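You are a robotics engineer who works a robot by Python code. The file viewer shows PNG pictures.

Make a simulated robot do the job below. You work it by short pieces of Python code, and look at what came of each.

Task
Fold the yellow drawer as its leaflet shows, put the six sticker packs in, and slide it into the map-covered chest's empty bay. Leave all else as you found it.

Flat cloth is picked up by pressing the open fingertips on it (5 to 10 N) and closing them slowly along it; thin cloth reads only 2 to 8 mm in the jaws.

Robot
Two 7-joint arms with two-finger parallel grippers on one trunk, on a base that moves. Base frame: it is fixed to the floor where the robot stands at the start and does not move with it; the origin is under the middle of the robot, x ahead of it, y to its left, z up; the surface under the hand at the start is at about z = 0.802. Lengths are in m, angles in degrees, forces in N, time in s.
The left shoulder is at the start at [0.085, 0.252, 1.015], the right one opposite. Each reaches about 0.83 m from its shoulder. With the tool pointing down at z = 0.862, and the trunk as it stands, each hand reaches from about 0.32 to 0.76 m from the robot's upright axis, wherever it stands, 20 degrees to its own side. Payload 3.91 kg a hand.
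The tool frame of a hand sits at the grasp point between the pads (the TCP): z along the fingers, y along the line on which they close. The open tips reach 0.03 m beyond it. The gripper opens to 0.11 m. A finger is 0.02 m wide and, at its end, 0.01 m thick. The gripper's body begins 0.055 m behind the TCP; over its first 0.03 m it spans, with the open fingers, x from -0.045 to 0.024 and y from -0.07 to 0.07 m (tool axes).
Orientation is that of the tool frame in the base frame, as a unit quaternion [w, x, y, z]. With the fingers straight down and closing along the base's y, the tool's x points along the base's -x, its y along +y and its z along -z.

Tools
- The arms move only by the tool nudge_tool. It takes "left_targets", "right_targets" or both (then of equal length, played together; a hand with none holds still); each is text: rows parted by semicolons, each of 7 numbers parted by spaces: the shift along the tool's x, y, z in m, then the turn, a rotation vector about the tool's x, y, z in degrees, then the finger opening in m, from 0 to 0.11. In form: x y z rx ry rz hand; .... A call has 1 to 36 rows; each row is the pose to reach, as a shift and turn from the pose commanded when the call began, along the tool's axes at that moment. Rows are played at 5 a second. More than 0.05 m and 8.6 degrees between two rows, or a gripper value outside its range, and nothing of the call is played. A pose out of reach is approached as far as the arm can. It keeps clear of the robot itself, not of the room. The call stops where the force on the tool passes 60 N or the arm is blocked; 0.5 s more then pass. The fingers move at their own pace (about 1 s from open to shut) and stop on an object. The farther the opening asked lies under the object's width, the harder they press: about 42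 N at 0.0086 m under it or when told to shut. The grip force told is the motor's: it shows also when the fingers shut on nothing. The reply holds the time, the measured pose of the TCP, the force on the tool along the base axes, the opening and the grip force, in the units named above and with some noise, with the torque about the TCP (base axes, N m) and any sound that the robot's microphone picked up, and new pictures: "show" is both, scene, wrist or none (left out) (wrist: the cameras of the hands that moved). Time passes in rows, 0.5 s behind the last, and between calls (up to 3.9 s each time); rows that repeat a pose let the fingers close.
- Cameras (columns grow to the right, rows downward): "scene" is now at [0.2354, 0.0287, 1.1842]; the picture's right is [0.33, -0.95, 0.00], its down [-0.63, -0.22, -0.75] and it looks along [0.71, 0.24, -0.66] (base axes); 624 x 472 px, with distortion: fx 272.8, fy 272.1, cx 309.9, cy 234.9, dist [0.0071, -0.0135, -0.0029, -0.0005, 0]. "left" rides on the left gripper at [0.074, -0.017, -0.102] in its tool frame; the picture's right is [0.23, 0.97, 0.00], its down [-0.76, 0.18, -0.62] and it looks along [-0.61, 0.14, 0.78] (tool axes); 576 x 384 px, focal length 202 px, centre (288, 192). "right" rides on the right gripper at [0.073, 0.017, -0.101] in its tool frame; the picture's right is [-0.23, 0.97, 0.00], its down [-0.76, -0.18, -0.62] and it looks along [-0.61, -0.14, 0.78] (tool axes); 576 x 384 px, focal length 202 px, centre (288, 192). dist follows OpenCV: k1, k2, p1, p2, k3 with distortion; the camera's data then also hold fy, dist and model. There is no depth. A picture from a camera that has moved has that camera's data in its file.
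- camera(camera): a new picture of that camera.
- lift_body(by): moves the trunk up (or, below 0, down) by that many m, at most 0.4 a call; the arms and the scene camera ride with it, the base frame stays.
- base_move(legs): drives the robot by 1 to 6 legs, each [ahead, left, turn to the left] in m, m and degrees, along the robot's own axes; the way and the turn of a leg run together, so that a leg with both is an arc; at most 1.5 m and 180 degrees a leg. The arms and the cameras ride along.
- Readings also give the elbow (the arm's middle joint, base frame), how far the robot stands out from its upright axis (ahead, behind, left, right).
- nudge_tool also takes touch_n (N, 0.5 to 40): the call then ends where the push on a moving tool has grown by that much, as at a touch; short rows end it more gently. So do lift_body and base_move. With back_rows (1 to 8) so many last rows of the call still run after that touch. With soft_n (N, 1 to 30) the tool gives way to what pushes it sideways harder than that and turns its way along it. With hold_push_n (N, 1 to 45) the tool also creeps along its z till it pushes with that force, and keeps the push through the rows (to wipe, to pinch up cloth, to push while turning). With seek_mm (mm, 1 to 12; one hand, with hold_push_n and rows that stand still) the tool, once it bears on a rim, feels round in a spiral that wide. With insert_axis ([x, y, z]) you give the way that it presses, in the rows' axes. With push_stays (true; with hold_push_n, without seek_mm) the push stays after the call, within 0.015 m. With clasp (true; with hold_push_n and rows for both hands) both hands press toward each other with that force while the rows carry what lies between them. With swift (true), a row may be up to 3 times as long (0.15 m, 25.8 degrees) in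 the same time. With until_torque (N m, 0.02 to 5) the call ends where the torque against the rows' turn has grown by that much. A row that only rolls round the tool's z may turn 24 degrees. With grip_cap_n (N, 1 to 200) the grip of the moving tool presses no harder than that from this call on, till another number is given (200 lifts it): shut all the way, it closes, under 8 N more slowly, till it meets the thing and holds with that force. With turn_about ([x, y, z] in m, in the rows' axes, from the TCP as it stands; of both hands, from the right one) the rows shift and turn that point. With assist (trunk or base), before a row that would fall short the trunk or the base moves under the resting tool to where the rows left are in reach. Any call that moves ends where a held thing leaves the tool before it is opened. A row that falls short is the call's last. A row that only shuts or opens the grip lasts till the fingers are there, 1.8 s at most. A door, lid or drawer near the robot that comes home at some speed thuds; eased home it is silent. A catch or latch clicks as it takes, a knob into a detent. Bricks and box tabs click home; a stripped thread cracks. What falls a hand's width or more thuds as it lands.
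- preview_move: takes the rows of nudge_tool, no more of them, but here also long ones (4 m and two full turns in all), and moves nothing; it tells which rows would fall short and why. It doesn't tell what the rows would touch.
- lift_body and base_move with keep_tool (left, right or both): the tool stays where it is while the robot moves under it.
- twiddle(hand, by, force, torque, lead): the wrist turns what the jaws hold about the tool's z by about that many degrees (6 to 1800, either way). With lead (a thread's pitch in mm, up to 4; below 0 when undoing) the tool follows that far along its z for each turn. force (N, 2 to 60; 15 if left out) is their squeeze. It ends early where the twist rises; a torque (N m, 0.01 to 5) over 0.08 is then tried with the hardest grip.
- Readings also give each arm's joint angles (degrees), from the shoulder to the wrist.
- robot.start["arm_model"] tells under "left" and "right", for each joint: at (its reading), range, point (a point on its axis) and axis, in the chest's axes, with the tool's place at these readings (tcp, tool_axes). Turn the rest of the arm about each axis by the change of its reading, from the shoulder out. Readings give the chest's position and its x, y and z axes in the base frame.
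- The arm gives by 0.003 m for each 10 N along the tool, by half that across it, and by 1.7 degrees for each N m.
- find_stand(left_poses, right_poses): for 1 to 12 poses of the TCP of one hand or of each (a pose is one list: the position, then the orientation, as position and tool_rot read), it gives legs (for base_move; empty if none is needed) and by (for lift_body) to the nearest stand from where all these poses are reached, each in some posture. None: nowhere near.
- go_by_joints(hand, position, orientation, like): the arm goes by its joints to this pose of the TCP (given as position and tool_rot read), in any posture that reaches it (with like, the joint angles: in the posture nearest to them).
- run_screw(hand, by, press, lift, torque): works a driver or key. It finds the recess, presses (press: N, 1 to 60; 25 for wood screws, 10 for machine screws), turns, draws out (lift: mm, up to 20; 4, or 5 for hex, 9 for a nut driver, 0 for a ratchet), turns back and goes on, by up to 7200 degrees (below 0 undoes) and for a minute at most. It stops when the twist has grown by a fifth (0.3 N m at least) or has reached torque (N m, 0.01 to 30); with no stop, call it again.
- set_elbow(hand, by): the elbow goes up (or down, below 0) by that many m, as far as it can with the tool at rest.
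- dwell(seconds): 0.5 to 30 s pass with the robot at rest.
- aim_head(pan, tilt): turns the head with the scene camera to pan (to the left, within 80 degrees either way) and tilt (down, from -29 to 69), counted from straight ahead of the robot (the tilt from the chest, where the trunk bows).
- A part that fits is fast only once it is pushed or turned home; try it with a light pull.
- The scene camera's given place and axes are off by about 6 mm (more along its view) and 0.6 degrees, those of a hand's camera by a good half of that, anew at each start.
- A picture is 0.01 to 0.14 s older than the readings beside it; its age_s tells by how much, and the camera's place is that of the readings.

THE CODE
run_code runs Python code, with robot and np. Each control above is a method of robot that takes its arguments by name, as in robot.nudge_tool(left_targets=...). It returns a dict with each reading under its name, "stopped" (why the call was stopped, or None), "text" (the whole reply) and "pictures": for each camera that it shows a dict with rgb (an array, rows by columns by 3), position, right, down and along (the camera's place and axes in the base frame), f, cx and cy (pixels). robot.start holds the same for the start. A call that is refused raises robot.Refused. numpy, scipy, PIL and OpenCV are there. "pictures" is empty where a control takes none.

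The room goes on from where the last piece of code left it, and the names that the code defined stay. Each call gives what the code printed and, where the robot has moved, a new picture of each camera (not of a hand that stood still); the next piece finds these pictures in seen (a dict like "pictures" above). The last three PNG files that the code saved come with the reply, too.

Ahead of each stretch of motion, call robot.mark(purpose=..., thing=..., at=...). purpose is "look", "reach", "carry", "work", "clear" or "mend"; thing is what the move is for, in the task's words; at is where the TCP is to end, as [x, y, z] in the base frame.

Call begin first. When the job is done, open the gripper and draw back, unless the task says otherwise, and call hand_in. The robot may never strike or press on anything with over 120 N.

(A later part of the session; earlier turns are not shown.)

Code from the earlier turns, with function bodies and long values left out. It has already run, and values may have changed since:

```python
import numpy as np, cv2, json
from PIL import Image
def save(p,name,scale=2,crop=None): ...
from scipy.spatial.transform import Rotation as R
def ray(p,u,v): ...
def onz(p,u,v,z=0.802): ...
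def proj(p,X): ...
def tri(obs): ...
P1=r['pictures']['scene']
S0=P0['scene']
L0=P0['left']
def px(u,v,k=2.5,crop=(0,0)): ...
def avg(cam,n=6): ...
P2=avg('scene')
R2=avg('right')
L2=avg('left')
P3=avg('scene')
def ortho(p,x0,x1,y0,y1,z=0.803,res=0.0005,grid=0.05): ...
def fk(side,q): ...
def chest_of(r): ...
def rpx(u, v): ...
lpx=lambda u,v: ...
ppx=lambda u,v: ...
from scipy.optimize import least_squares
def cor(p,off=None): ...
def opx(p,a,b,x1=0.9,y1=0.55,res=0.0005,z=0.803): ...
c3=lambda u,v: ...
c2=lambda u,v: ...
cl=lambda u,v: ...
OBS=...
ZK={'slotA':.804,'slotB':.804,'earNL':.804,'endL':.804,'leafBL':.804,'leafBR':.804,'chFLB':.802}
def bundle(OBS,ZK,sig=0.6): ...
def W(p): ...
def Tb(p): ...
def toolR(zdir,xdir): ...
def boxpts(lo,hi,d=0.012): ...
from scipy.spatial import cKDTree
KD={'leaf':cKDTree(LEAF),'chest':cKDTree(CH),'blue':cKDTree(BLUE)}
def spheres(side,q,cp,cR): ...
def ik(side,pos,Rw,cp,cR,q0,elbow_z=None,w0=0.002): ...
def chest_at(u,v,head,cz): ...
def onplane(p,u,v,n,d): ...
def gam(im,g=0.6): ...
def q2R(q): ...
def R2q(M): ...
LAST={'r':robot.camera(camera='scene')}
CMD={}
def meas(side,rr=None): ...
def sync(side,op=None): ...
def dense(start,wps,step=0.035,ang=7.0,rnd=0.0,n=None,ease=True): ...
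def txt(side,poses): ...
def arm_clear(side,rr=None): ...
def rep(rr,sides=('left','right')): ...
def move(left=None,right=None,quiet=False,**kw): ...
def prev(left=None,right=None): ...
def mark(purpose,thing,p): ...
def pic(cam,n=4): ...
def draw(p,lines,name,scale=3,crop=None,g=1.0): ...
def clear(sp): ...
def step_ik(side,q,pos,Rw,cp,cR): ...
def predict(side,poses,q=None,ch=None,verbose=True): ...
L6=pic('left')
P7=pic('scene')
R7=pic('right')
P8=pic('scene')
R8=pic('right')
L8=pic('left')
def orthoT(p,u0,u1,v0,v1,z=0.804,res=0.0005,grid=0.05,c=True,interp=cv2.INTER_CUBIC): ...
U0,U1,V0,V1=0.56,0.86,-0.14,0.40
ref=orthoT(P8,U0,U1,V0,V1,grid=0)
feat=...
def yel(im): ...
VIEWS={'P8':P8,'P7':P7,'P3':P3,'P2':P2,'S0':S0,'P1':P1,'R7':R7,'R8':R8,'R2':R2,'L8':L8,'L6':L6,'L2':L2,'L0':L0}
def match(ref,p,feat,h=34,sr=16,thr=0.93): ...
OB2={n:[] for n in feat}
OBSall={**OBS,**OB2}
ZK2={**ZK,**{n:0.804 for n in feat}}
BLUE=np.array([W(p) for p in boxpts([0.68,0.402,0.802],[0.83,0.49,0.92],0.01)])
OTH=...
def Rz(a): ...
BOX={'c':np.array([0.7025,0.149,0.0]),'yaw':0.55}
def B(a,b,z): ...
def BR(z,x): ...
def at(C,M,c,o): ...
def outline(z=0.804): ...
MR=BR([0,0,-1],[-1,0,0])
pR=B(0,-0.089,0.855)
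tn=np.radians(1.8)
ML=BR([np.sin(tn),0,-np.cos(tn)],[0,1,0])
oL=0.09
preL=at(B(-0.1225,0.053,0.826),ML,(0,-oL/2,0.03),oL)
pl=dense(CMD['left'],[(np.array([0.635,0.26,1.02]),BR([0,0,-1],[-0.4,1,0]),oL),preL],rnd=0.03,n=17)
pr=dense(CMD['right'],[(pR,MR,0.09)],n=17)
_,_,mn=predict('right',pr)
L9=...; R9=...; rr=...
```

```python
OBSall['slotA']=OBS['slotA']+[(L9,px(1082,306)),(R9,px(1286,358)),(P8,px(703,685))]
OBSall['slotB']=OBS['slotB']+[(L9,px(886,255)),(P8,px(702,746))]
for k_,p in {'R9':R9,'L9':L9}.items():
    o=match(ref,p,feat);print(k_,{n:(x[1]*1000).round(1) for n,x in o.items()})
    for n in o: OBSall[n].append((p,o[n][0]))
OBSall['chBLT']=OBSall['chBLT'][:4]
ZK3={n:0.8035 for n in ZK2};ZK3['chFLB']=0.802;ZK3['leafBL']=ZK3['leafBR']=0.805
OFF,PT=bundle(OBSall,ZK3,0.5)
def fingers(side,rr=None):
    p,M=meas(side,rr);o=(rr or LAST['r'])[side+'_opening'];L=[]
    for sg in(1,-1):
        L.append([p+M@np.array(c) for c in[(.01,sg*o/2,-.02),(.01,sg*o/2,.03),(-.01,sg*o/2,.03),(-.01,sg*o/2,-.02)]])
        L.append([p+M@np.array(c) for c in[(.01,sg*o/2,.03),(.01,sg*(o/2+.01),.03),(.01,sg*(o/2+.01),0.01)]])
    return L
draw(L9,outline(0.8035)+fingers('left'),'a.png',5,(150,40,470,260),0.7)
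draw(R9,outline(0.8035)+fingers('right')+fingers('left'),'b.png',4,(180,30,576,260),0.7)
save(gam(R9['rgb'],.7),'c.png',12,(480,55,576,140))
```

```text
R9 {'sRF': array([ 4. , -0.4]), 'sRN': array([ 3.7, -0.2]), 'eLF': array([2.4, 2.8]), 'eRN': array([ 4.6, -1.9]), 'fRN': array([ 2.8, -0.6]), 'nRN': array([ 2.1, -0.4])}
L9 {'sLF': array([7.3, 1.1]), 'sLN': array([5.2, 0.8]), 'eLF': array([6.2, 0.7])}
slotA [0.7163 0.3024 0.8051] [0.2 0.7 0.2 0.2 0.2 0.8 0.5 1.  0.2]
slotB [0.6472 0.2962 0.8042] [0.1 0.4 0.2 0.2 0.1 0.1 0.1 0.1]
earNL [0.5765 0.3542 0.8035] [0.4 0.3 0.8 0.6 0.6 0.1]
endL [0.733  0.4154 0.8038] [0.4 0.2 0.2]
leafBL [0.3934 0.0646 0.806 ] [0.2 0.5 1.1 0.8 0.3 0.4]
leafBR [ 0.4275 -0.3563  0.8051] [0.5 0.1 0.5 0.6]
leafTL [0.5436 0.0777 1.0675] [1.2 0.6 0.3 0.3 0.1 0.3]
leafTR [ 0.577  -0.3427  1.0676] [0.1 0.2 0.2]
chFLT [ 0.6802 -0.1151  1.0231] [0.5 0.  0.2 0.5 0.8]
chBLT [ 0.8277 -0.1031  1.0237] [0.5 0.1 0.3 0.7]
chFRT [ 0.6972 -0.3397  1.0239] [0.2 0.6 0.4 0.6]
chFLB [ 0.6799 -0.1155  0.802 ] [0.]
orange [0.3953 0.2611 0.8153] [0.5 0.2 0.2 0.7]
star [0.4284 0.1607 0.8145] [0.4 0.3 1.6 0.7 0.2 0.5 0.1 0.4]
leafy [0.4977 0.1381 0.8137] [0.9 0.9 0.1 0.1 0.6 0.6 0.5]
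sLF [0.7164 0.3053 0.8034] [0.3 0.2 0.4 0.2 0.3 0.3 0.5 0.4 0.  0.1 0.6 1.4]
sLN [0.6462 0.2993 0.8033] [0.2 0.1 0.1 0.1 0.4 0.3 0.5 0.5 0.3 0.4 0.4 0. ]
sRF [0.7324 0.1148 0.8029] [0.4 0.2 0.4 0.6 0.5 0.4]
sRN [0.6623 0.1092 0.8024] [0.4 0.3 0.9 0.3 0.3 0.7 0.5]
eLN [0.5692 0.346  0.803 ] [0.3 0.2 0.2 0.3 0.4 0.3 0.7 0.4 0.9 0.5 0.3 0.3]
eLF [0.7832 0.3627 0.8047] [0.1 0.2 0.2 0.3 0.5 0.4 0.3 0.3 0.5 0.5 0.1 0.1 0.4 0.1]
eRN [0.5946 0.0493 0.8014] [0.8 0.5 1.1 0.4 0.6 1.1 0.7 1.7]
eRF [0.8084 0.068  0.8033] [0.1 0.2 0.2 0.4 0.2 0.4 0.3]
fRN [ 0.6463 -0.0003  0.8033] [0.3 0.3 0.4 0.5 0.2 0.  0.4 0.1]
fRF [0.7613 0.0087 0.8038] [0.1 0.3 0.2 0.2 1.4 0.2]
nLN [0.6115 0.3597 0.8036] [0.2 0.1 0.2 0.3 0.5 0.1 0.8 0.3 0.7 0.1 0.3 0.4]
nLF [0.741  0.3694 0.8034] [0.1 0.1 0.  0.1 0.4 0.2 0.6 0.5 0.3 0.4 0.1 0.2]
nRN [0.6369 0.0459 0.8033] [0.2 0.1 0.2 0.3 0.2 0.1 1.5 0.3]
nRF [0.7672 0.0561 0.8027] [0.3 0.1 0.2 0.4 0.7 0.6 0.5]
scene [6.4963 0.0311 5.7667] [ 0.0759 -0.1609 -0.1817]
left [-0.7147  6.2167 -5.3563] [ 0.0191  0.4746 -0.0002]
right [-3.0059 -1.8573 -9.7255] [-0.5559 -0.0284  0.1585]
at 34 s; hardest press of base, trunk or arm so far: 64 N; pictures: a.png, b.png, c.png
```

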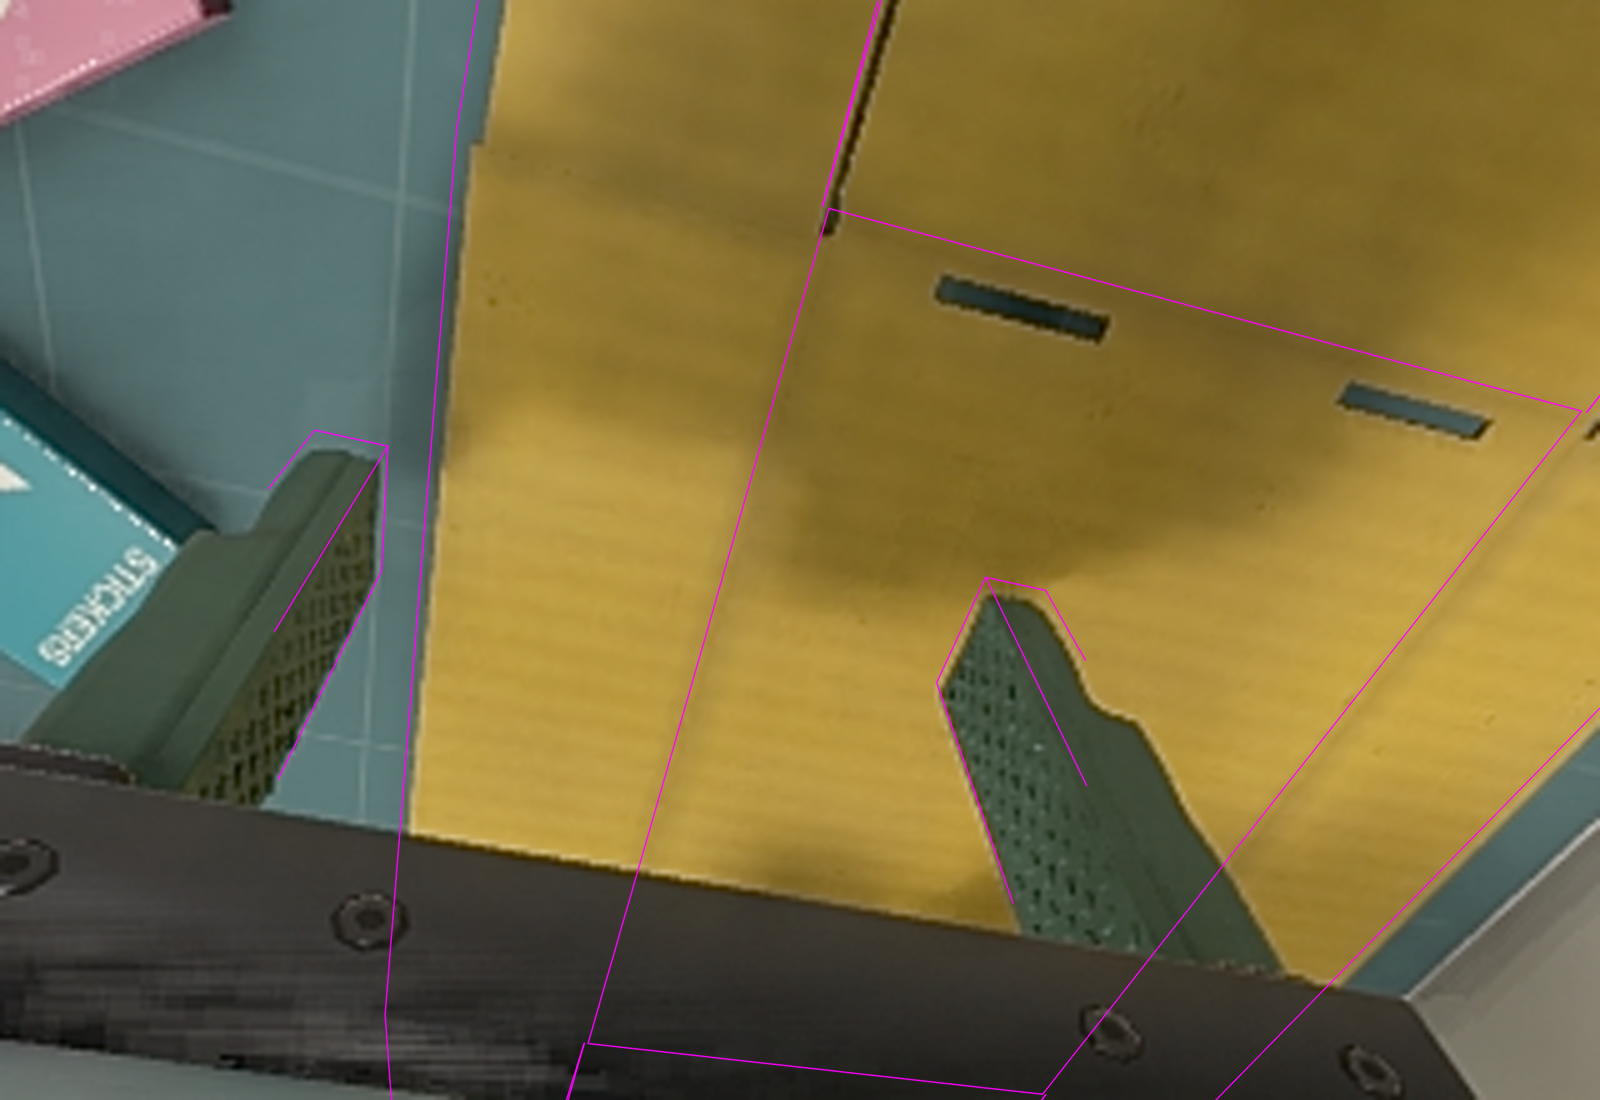

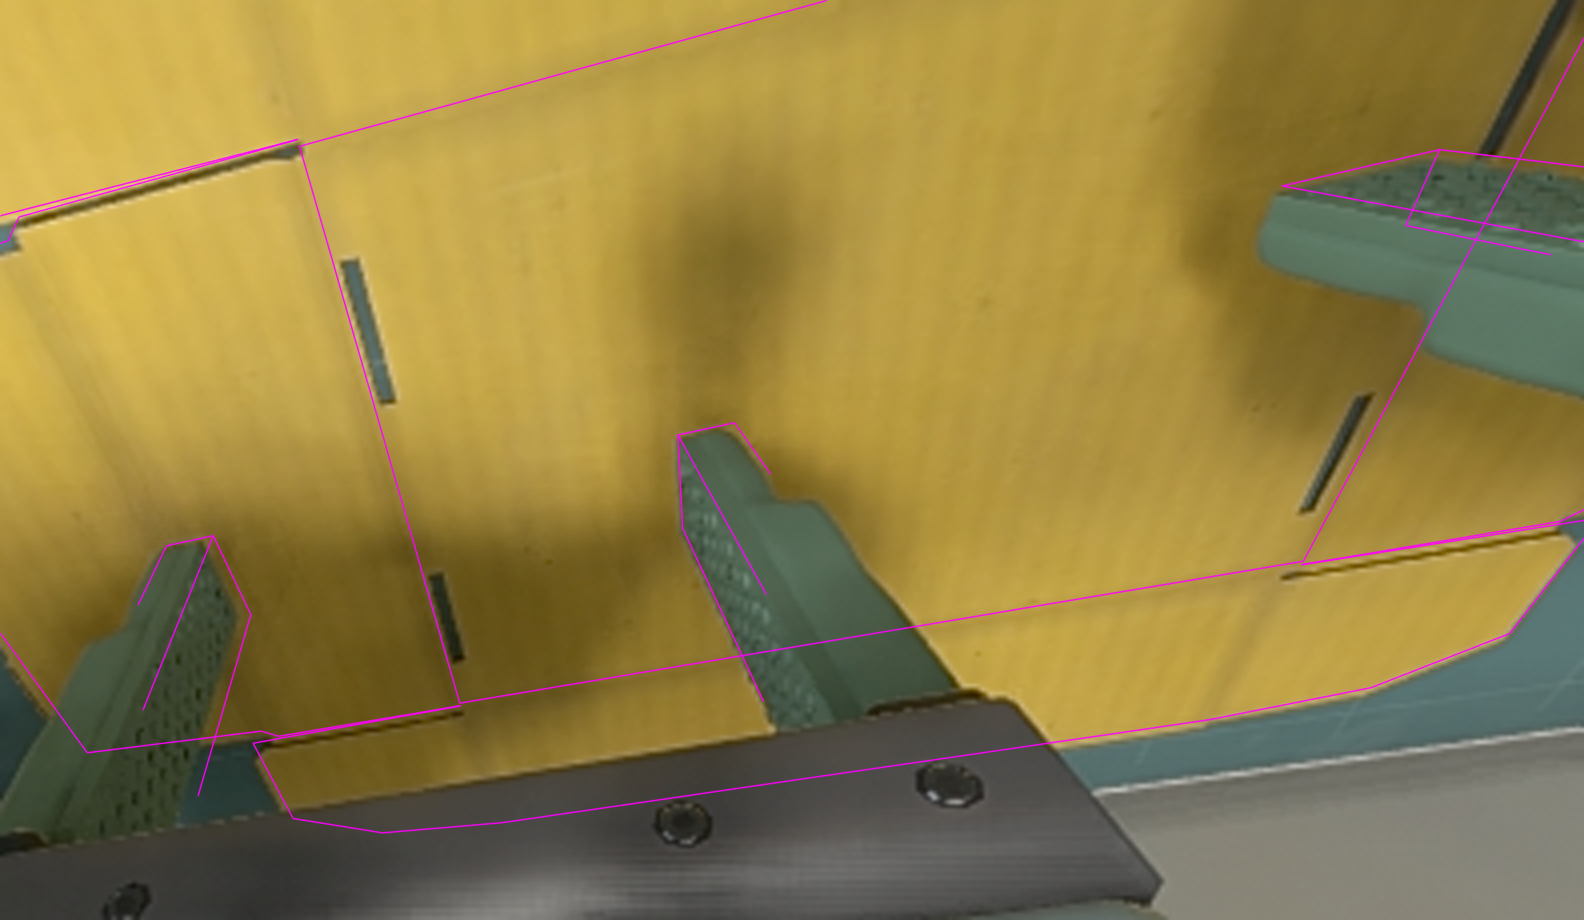

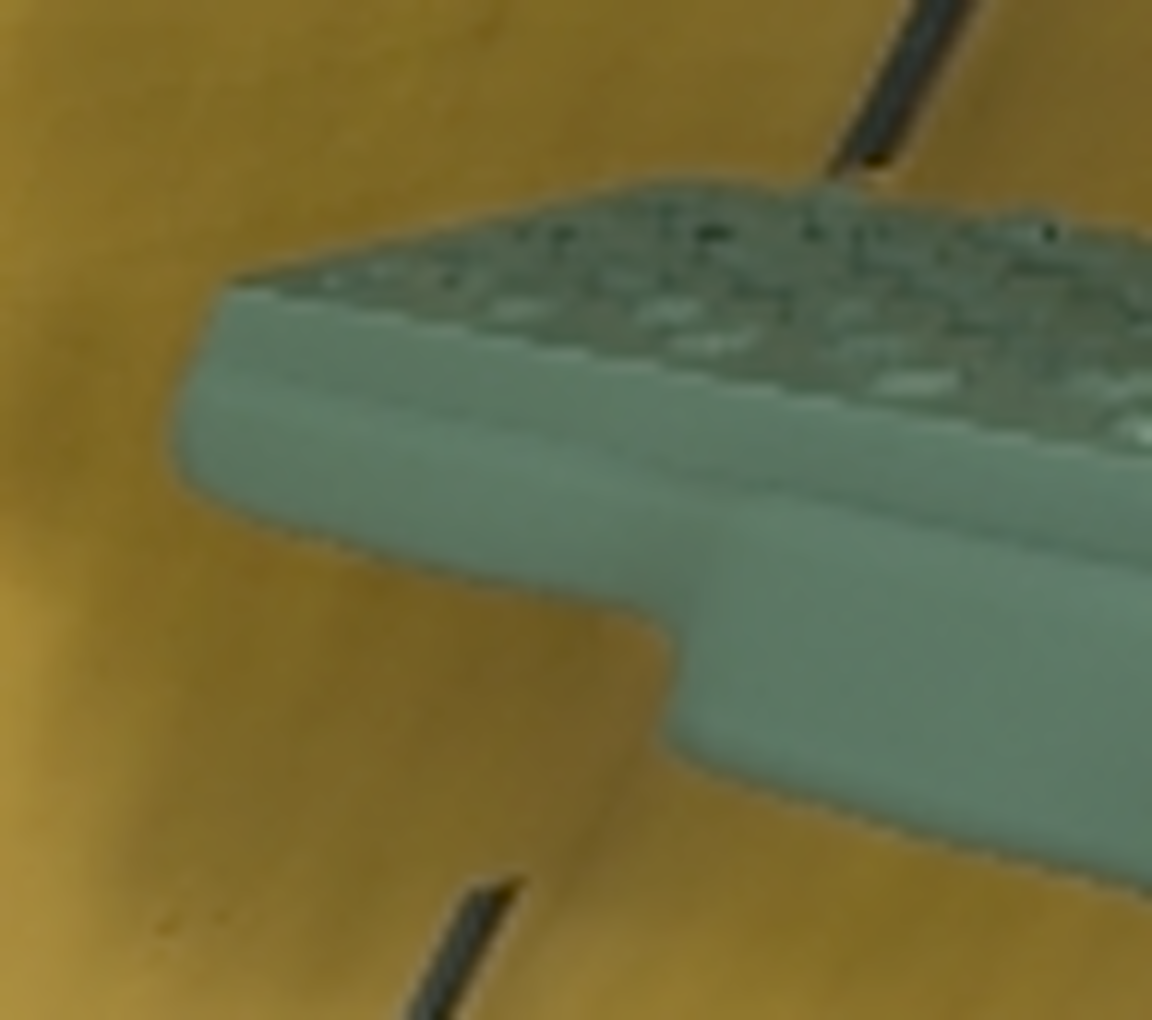

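```python
mark('work','hold the yellow drawer blank down',[pR[0],pR[1],0.832])
ps=[(np.array([pR[0],pR[1],z]),MR,0.09) for z in(0.845,0.838,0.834,0.831,0.828,0.825,0.822)]
rr=move(right=ps,touch_n=4)
p,M,o=CMD['right']
rr=move(right=[(p,M,0.09)]*4,hold_push_n=25,push_stays=True)
```

```text
t 35.9 stopped: stopped in row 5 (right hand): the force on the tool changed by as much as was asked; the commanded pose now lies on the row's line, as far along as the tool got
  right p [0.7033 0.06   0.8348] z [ 0.  0. -1.] x [-1.    -0.018  0.   ] F [0.1 1.  0.6] T [ 0.01 -0.02  0.01] open 0.0903 g 0.0
     q [104.0, 21.5, -121.3, 81.4, -87.7, 57.6, -121.0] elbow [ 0.546 -0.149  1.187] {'leaf': 0.069, 'chest': 0.091, 'blue': 0.262, 'other': 0.415, 'wall': 0.085, 'side': 0.248, 'table': 0.077}
  >> right joints allow a turn about the tool's z of: [300.0, -50.0]
  >> hardest press of base, trunk or arm so far: 64 N
  >> stops so far: 2
  >> stopped in row 5 (right hand): the force on the tool changed by as much as was asked; the commanded pose now lies on the row's line, as far along as the tool got
t 36.9 stopped: None
  right p [0.7033 0.06   0.8345] z [ 0.002 -0.    -1.   ] x [-1.    -0.018 -0.002] F [-5.7 -5.7 28. ] T [0.03 0.21 0.09] open 0.0903 g 0.0
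     q [103.5, 21.3, -121.1, 80.7, -87.7, 57.7, -121.4] elbow [ 0.548 -0.151  1.185] {'leaf': 0.067, 'chest': 0.089, 'blue': 0.263, 'other': 0.416, 'wall': 0.085, 'side': 0.248, 'table': 0.076}
  >> left_mean force: [0.13, 0.2, -0.08]
  >> right_mean force: [-2.93, -3.48, 18.17]
  >> right_still pressing with: 25
  >> right joints allow a turn about the tool's z of: [300.0, -50.0]
  >> hardest press of base, trunk or arm so far: 64 N
  >> stops so far: 2
at 37 s; hardest press of base, trunk or arm so far: 64 N; pictures: scene, right
```

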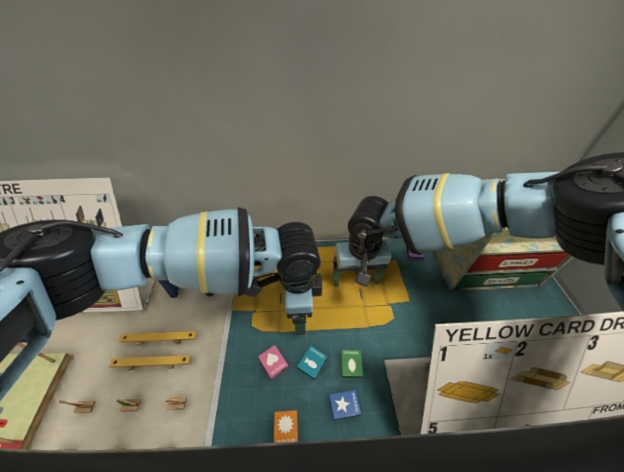

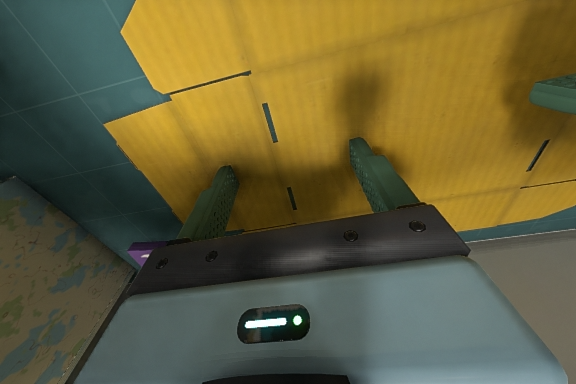

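```python
rep(rr,['left']);print(CMD['left'][0],Tb(rr['chest position']))
R10=pic('right');L10=pic('left')
def cor(p,off=None):
    o=(off or OFF)[p['cam']];M=np.stack([p['right'],p['down'],p['along']],1)
    U,_,Vt=np.linalg.svd(M);M=U@Vt
    M2=M@R.from_rotvec(o[3:6]).as_matrix();q=dict(p);q['position']=np.array(p['position'])+M@o[:3]
    q['right'],q['down'],q['along']=M2.T
    if len(o)>6:
        q['f']=p['f']*(1+o[6]);q['cx']=p['cx']+o[7];q['cy']=p['cy']+o[7]
        if 'fy' in p: q['fy']=p['fy']*(1+o[6])
    return q
def bundle(OBS,ZK,sig=0.5,show=False):
    names=list(OBS)
    X0=[onz(OBS[n][0][0],*OBS[n][0][1],ZK[n]) if n in ZK else tri([(p,*uv) for p,uv in OBS[n]])[0] for n in names]
    def un(x): return {'scene':x[:8],'left':x[8:16],'right':x[16:24]},x[24:].reshape(-1,3)
    sg=np.r_[[.003,.003,.005],[np.radians(.4)]*3,.01,.5,[.002,.002,.003],[np.radians(.25)]*3,.01,.5,[.002,.002,.003],[np.radians(.25)]*3,.01,.5]
    views={}
    for i,n in enumerate(names):
        for p,uv in OBS[n]: views.setdefault(id(p),[p,[],[]]);views[id(p)][1].append(i);views[id(p)][2].append(uv)
    zi=[i for i,n in enumerate(names) if n in ZK];zv=np.array([ZK[names[i]] for i in zi])
    def f(x):
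        off,X=un(x);res=[x[:24]/sg,(X[zi,2]-zv)/0.0003]
        for p,ii,uv in views.values(): res.append(((proj(cor(p,off),X[ii])-np.array(uv))/sig).ravel())
        return np.concatenate(res)
    sol=least_squares(f,np.r_[np.zeros(24),np.ravel(X0)],loss='soft_l1',x_scale='jac')
    off,X=un(sol.x)
    for p,ii,uv in views.values(): print(p['cam'],len(ii),np.round(np.sqrt(((proj(cor(p,off),X[ii])-np.array(uv))**2).sum(1).mean()),2),end='; ')
    print()
    for k in off: print(k,off[k][:3]*1000,np.degrees(off[k][3:6]),off[k][6:])
    return off,dict(zip(names,X))
for k_,p in {'R10':R10,'L10':L10}.items():
    o=match(ref,p,feat)
    for n in o: OBSall[n].append((p,o[n][0]))
ZK3={n:0.8045 for n in ZK2};ZK3['chFLB']=0.803;ZK3['leafBL']=ZK3['leafBR']=0.806
OFF,PT=bundle(OBSall,ZK3)
for n in('slotA','slotB','chFLT','chFRT','chBLT','leafTL','leafTR','leafBL','leafBR','orange','star','leafy'): print(n,Tb(PT[n]))
Image.fromarray(np.concatenate([orthoT(L10,0.57,0.84,0.0,0.38,z=0.8045,res=0.0004,grid=0.02),orthoT(R10,0.57,0.84,-0.08,0.30,z=0.8045,res=0.0004,grid=0.02)],1)).save('a.png')
draw(L10,fingers('left'),'b.png',5,(150,40,470,260),0.7)
```

```text
t 36.9 stopped: None
  left p [0.6222 0.1997 0.8567] z [ 0.033  0.    -0.999] x [-0.013  1.    -0.   ] F [-0.  -0.2  0.5] T [ 0.04 -0.   -0.02] open 0.0903 g 0.1
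     q [89.9, 11.9, -99.0, 90.1, 71.5, -77.7, -7.5] elbow [0.543 0.493 1.12 ] {'leaf': 0.171, 'chest': 0.316, 'blue': 0.126, 'other': 0.197, 'wall': 0.138, 'side': 0.607, 'table': 0.098}
  >> left_mean force: [0.13, 0.2, -0.08]
  >> right_mean force: [-2.93, -3.48, 18.17]
  >> right_still pressing with: 25
  >> right joints allow a turn about the tool's z of: [300.0, -50.0]
  >> hardest press of base, trunk or arm so far: 64 N
  >> stops so far: 2
[0.6235 0.2012 0.8574] [0.2091 0.1997 1.2234]
left 20 0.49; right 19 0.52; scene 16 0.4; scene 16 0.36; scene 18 0.39; scene 14 0.41; left 5 0.57; right 7 1.57; scene 19 0.32; left 9 0.65; right 3 0.77; scene 15 0.33; right 14 0.53; right 12 0.36; left 10 0.49; left 4 0.81; left 12 0.36; right 5 2.35; 
scene [ 5.8279 -0.4105  3.7136] [ 0.0723 -0.1702 -0.1953] [ 0.0026 -0.1399]
left [-1.3851  5.8766 -6.2632] [0.217  0.364  0.0156] [ 0.0025 -0.9043]
right [-2.3152 -2.7868 -9.6306] [-0.384  -0.2665  0.0701] [-0.0032 -1.0421]
slotA [0.7383 0.2445 0.8048]
slotB [0.6685 0.2438 0.8046]
chFLT [ 0.668  -0.1683  1.0242]
chFRT [ 0.6671 -0.3934  1.0251]
chBLT [ 0.8163 -0.1686  1.0243]
leafTL [0.5469 0.0343 1.0687]
leafTR [ 0.5474 -0.3872  1.0685]
leafBL [0.3966 0.0334 0.8062]
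leafBR [ 0.3968 -0.3888  0.806 ]
orange [0.4142 0.2286 0.8165]
star [0.4391 0.1259 0.8156]
leafy [0.5062 0.0981 0.8152]
at 37 s; hardest press of base, trunk or arm so far: 64 N; pictures: a.png, b.png
```

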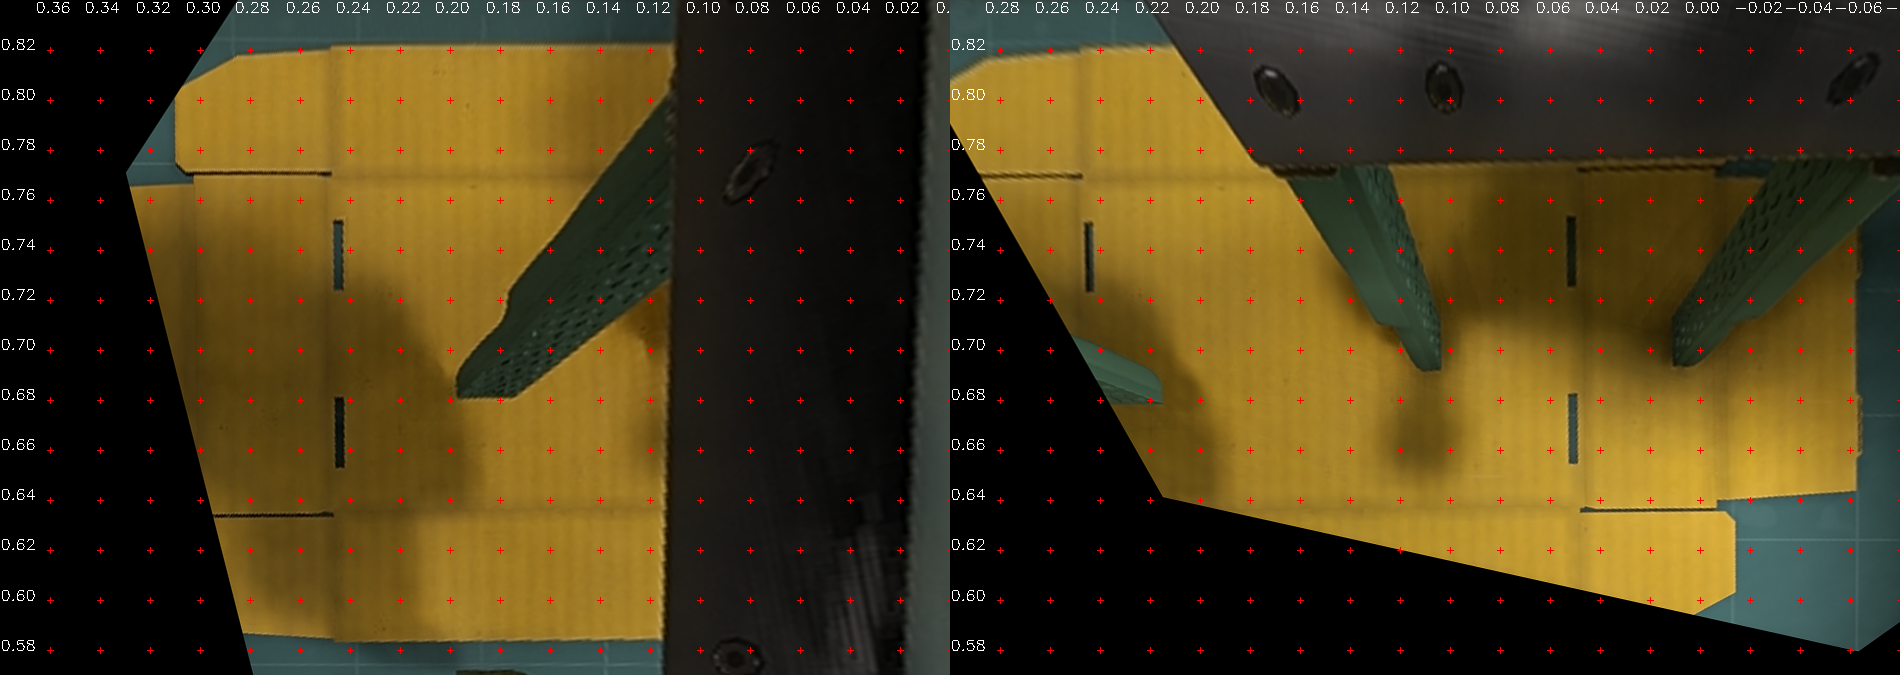

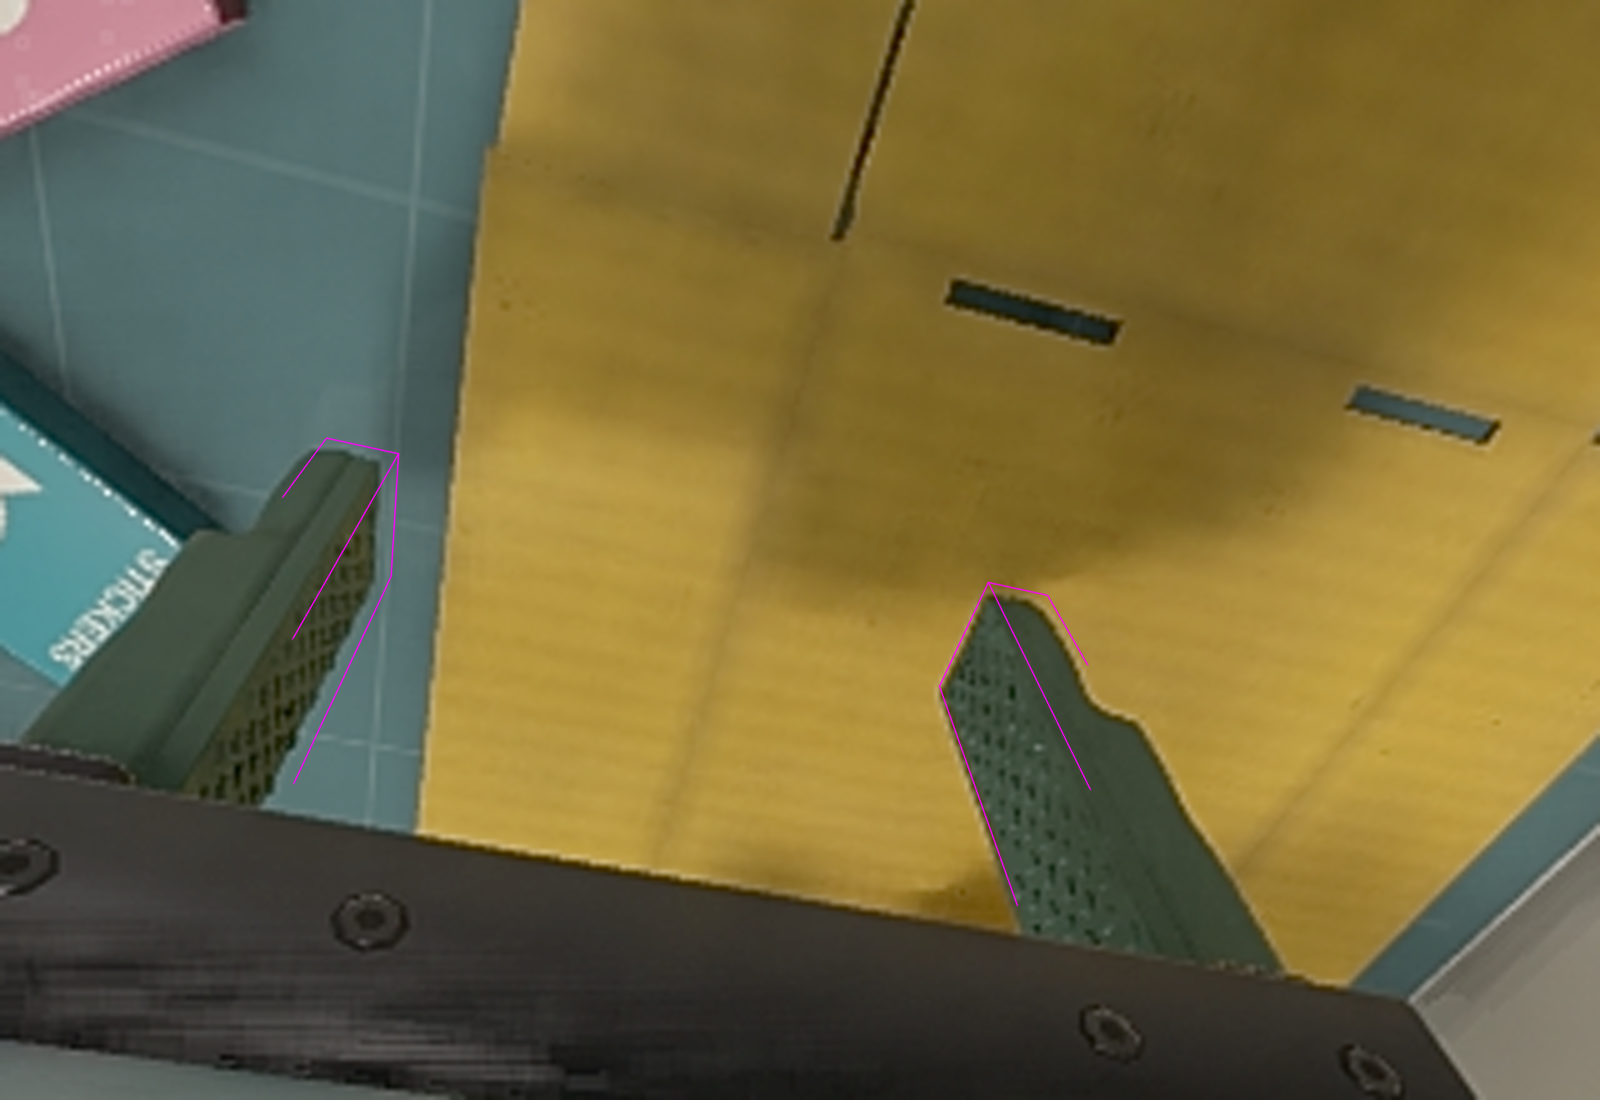

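```python
TIPS={'left':[((1,-1),px(380,462,5,(150,40))),((-1,-1),px(376,578,5,(150,40))),((1,1),px(990,598,5,(150,40))),((-1,1),px(942,690,5,(150,40)))],
      'right':[((1,1),px(679,437,4,(180,30))),((-1,1),px(683,520,4,(180,30))),((1,-1),px(203,541,4,(180,30))),((-1,-1),px(237,612,4,(180,30)))]}
def toolcam(p,side,rr):
    t=np.array(rr[side+'_position']);M=q2R(rr[side+'_tool_rot']);q=dict(p)
    q['position']=M.T@(p['position']-t)
    for k_ in('right','down','along'): q[k_]=M.T@p[k_]
    return q
TC={'left':toolcam(L10,'left',rr),'right':toolcam(R10,'right',rr)}
for k_ in TC: print(k_,TC[k_]['position'],TC[k_]['along'])
TC['left']['position']=np.array([0.074,-0.017,-0.102])*.5+TC['left']['position']*.5
def bundle(OBS,ZK,sig=0.5):
    names=list(OBS)
    X0=[onz(OBS[n][0][0],*OBS[n][0][1],ZK[n]) if n in ZK else tri([(p,*uv) for p,uv in OBS[n]])[0] for n in names]
    def un(x): return {'scene':x[:8],'left':x[8:16],'right':x[16:24]},x[26:].reshape(-1,3)
    sg=np.r_[[.003,.003,.005],[np.radians(.4)]*3,.01,.5,[.002,.002,.003],[np.radians(.25)]*3,.01,.5,[.002,.002,.003],[np.radians(.25)]*3,.01,.5,.002,.002]
    views={}
    for i,n in enumerate(names):
        for p,uv in OBS[n]: views.setdefault(id(p),[p,[],[]]);views[id(p)][1].append(i);views[id(p)][2].append(uv)
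    zi=[i for i,n in enumerate(names) if n in ZK];zv=np.array([ZK[names[i]] for i in zi])
    def f(x):
        off,X=un(x);res=[x[:26]/sg,(X[zi,2]-zv)/0.0003]
        for p,ii,uv in views.values(): res.append(((proj(cor(p,off),X[ii])-np.array(uv))/sig).ravel())
        for sd in TIPS:
            P=[(a*(0.01+x[25]),b*(0.0452+x[24]),0.03) for (a,b),_ in TIPS[sd]]
            e=((proj(cor(TC[sd],off),P)-np.array([t[1] for t in TIPS[sd]]))/0.5).ravel();res+= [e]*4
        return np.concatenate(res)
    sol=least_squares(f,np.r_[np.zeros(26),np.ravel(X0)],loss='soft_l1',x_scale='jac')
    off,X=un(sol.x)
    for p,ii,uv in views.values(): print(p['cam'],len(ii),np.round(np.sqrt(((proj(cor(p,off),X[ii])-np.array(uv))**2).sum(1).mean()),2),end='; ')
    print('\ngap,width',sol.x[24:26])
    for k in off: print(k,off[k][:3]*1000,np.degrees(off[k][3:6]),off[k][6:])
    return off,dict(zip(names,X))
OFF,PT=bundle(OBSall,ZK3)
for n in('slotA','slotB','chFLT','chFRT','chBLT','leafTL','leafTR','leafBL','leafBR','orange','star','leafy'): print(n,Tb(PT[n]))
print('near edge',[Tb(onz(cor(L10),*px(u,v,5,(150,40)),0.8045)) for u,v in[(487,150),(452,450),(418,830)]])
print('slit ends',[Tb(onz(cor(L10),*px(u,v,5,(150,40)),0.8045)) for u,v in[(838,238),(1595,440)]])
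print('slots',[Tb(onz(cor(R10),*uv,0.8045)) for uv in[(270,123),(292,198),(538.5,155)]])
draw(L10,fingers('left'),'b.png',5,(150,40,470,260),0.7)
```

```text
left [ 0.074  -0.0173 -0.1014] [-0.6066  0.1411  0.7824]
right [ 0.0736  0.0157 -0.1013] [-0.6094 -0.1433  0.7798]
left 20 0.44; right 19 0.51; scene 16 0.44; scene 16 0.33; scene 18 0.39; scene 14 0.45; left 5 0.58; right 7 1.71; scene 19 0.37; left 9 1.0; right 3 1.36; scene 15 0.37; right 14 0.51; right 12 0.38; left 10 0.5; left 4 0.85; left 12 0.35; right 5 2.1; 
gap,width [ 0.0017 -0.0008]
scene [ 4.433  -0.9659  2.9309] [ 0.0777 -0.2162 -0.2457] [ 0.0032 -0.2866]
left [-1.082   4.0737 -6.6108] [ 0.008   0.5411 -0.0813] [ 0.0003 -0.9173]
right [  0.127   -1.7634 -10.6639] [-0.348  -0.2637  0.0031] [-0.0011 -0.8156]
slotA [0.7384 0.2463 0.8049]
slotB [0.6686 0.2454 0.8046]
chFLT [ 0.6685 -0.1666  1.0245]
chFRT [ 0.668  -0.3919  1.0255]
chBLT [ 0.8166 -0.1669  1.0247]
leafTL [0.5467 0.0359 1.0694]
leafTR [ 0.5494 -0.3869  1.0678]
leafBL [0.3968 0.0348 0.8062]
leafBR [ 0.3977 -0.3878  0.806 ]
orange [0.4134 0.2294 0.8177]
star [0.4389 0.1273 0.8166]
leafy [0.5061 0.0995 0.8159]
near edge [array([0.5839, 0.2474, 0.8045]), array([0.5838, 0.2038, 0.8045]), array([0.5855, 0.1178, 0.8045])]
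slit ends [array([0.6346, 0.2486, 0.8045]), array([0.7704, 0.2499, 0.8045])]
slots [array([0.6693, 0.0531, 0.8045]), array([0.7403, 0.0541, 0.8045]), array([0.7378, 0.2486, 0.8045])]
at 37 s; hardest press of base, trunk or arm so far: 64 N; pictures: b.png
```

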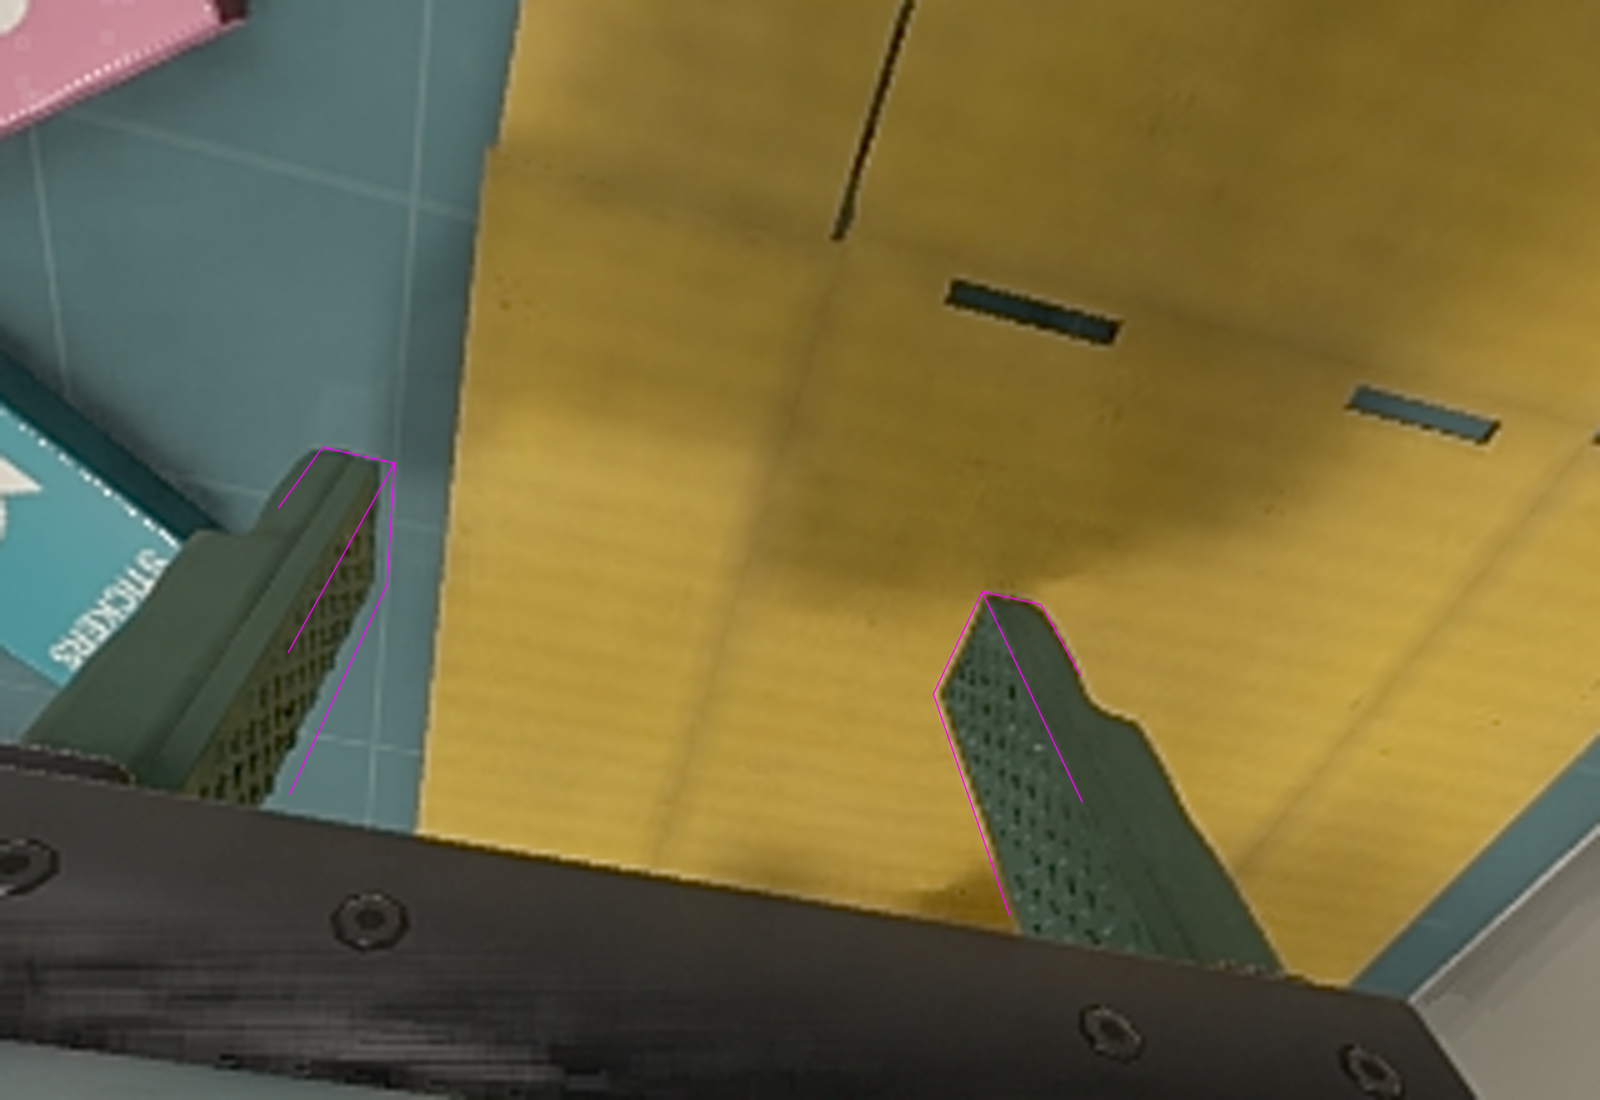

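```python
BOX['c']=np.array([0.7035,0.150,0.0])
cN=(0,-oL/2,0.03)
mark('reach','near long wall of the yellow drawer',at(B(-0.1225,0.051,0.803),ML,cN,oL)[0])
ps=[at(B(-0.1225,0.051,z),ML,cN,oL) for z in(0.817,0.810,0.806,0.804,0.803,0.802,0.801,0.800,0.799)]
rr=move(left=ps,touch_n=3)
def tip(side,c,rr=None):
    p,M=meas(side,rr);return Rz(BOX['yaw']).T@(p+M@np.array(c)-BOX['c'])
print(tip('left',cN),tip('left',(0,oL/2,0.03)))
rep(rr,['right'])
```

```text
t 39.2 stopped: stopped in row 8 (left hand): the force on the tool changed by as much as was asked; the commanded pose now lies on the row's line, as far along as the tool got
  left p [0.6239 0.1995 0.8345] z [ 0.033  0.    -0.999] x [-0.013  1.    -0.   ] F [0.6 0.8 1.6] T [-0.01  0.    0.  ] open 0.0902 g 0.1
     q [87.7, 11.1, -99.9, 87.6, 69.7, -75.9, -8.4] elbow [0.539 0.487 1.104] {'leaf': 0.174, 'chest': 0.315, 'blue': 0.12, 'other': 0.195, 'wall': 0.137, 'side': 0.606, 'table': 0.075}
  >> right_still pressing with: 25
  >> left joints allow a turn about the tool's z of: [160.0, -220.0]
  >> hardest press of base, trunk or arm so far: 64 N
  >> stops so far: 2
  >> stopped in row 8 (left hand): the force on the tool changed by as much as was asked; the commanded pose now lies on the row's line, as far along as the tool got
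[-0.1231  0.0501  0.8031] [-0.0332  0.0504  0.806 ]
t 39.2 stopped: stopped in row 8 (left hand): the force on the tool changed by as much as was asked; the commanded pose now lies on the row's line, as far along as the tool got
  right p [0.7033 0.06   0.8345] z [ 0.002 -0.    -1.   ] x [-1.    -0.018 -0.002] F [-4.1 -4.5 24.6] T [-0.    0.2   0.04] open 0.0903 g 0.1
     q [103.6, 21.4, -121.1, 80.8, -87.7, 57.7, -121.4] elbow [ 0.548 -0.151  1.185] {'leaf': 0.067, 'chest': 0.089, 'blue': 0.263, 'other': 0.416, 'wall': 0.084, 'side': 0.248, 'table': 0.076}
  >> right_still pressing with: 25
  >> left joints allow a turn about the tool's z of: [160.0, -220.0]
  >> hardest press of base, trunk or arm so far: 64 N
  >> stops so far: 2
  >> stopped in row 8 (left hand): the force on the tool changed by as much as was asked; the commanded pose now lies on the row's line, as far along as the tool got
at 39 s; hardest press of base, trunk or arm so far: 64 N; pictures: scene, left
```

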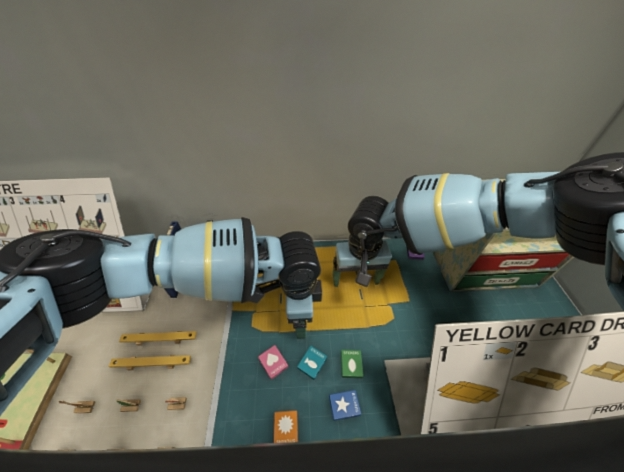

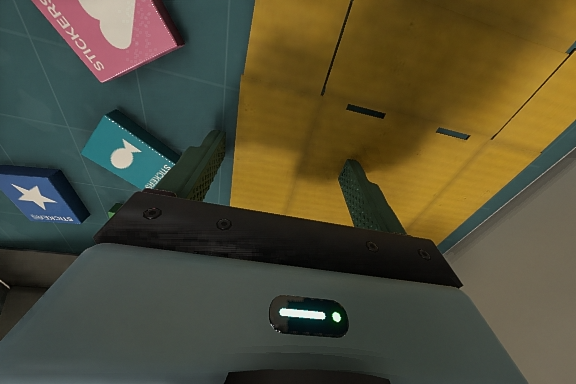

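```python
mark('work','fold the near long wall up',at(B(-0.05,0.051,0.83),ML,cN,oL)[0])
p,M,o=CMD['left'];du=Rz(BOX['yaw'])[:,0]
ps=[(p+du*d+[0,0,-0.0003],M,oL) for d in(0.0015,0.003,0.004,0.005,0.006,0.007,0.008,0.009,0.010)]
rr=move(left=ps,touch_n=6)
print(tip('left',cN),tip('left',(0,oL/2,0.03)))
rep(rr,['right'])
L11=pic('left');draw(L11,[],'a.png',5,(150,40,470,260),0.7)
```

```text
t 41.6 stopped: stopped in row 9 (left hand): the force on the tool changed by as much as was asked; the commanded pose now lies on the row's line, as far along as the tool got
  left p [0.6295 0.1992 0.8339] z [ 0.03  0.   -1.  ] x [-0.012  1.     0.   ] F [-2.7  0.5  0.2] T [ 0.01  0.13 -0.01] open 0.0901 g 1.3
     q [87.7, 10.6, -99.6, 85.7, 70.2, -75.9, -9.9] elbow [0.541 0.483 1.102] {'leaf': 0.178, 'chest': 0.315, 'blue': 0.118, 'other': 0.195, 'wall': 0.13, 'side': 0.606, 'table': 0.075}
  >> right_still pressing with: 25
  >> left joints allow a turn about the tool's z of: [160.0, -220.0]
  >> hardest press of base, trunk or arm so far: 64 N
  >> stops so far: 2
  >> stopped in row 9 (left hand): the force on the tool changed by as much as was asked; the commanded pose now lies on the row's line, as far along as the tool got
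[-0.1176  0.0498  0.8026] [-0.0277  0.05    0.8053]
t 41.6 stopped: stopped in row 9 (left hand): the force on the tool changed by as much as was asked; the commanded pose now lies on the row's line, as far along as the tool got
  right p [0.7033 0.0601 0.8345] z [ 0.002 -0.    -1.   ] x [-1.    -0.018 -0.002] F [-5.  -4.9 26. ] T [0.01 0.19 0.05] open 0.0903 g 0.2
     q [103.6, 21.4, -121.1, 80.8, -87.7, 57.7, -121.4] elbow [ 0.548 -0.151  1.185] {'leaf': 0.067, 'chest': 0.089, 'blue': 0.263, 'other': 0.416, 'wall': 0.084, 'side': 0.248, 'table': 0.076}
  >> right_still pressing with: 25
  >> left joints allow a turn about the tool's z of: [160.0, -220.0]
  >> hardest press of base, trunk or arm so far: 64 N
  >> stops so far: 2
  >> stopped in row 9 (left hand): the force on the tool changed by as much as was asked; the commanded pose now lies on the row's line, as far along as the tool got
at 42 s; hardest press of base, trunk or arm so far: 64 N; pictures: scene, left, a.png
```

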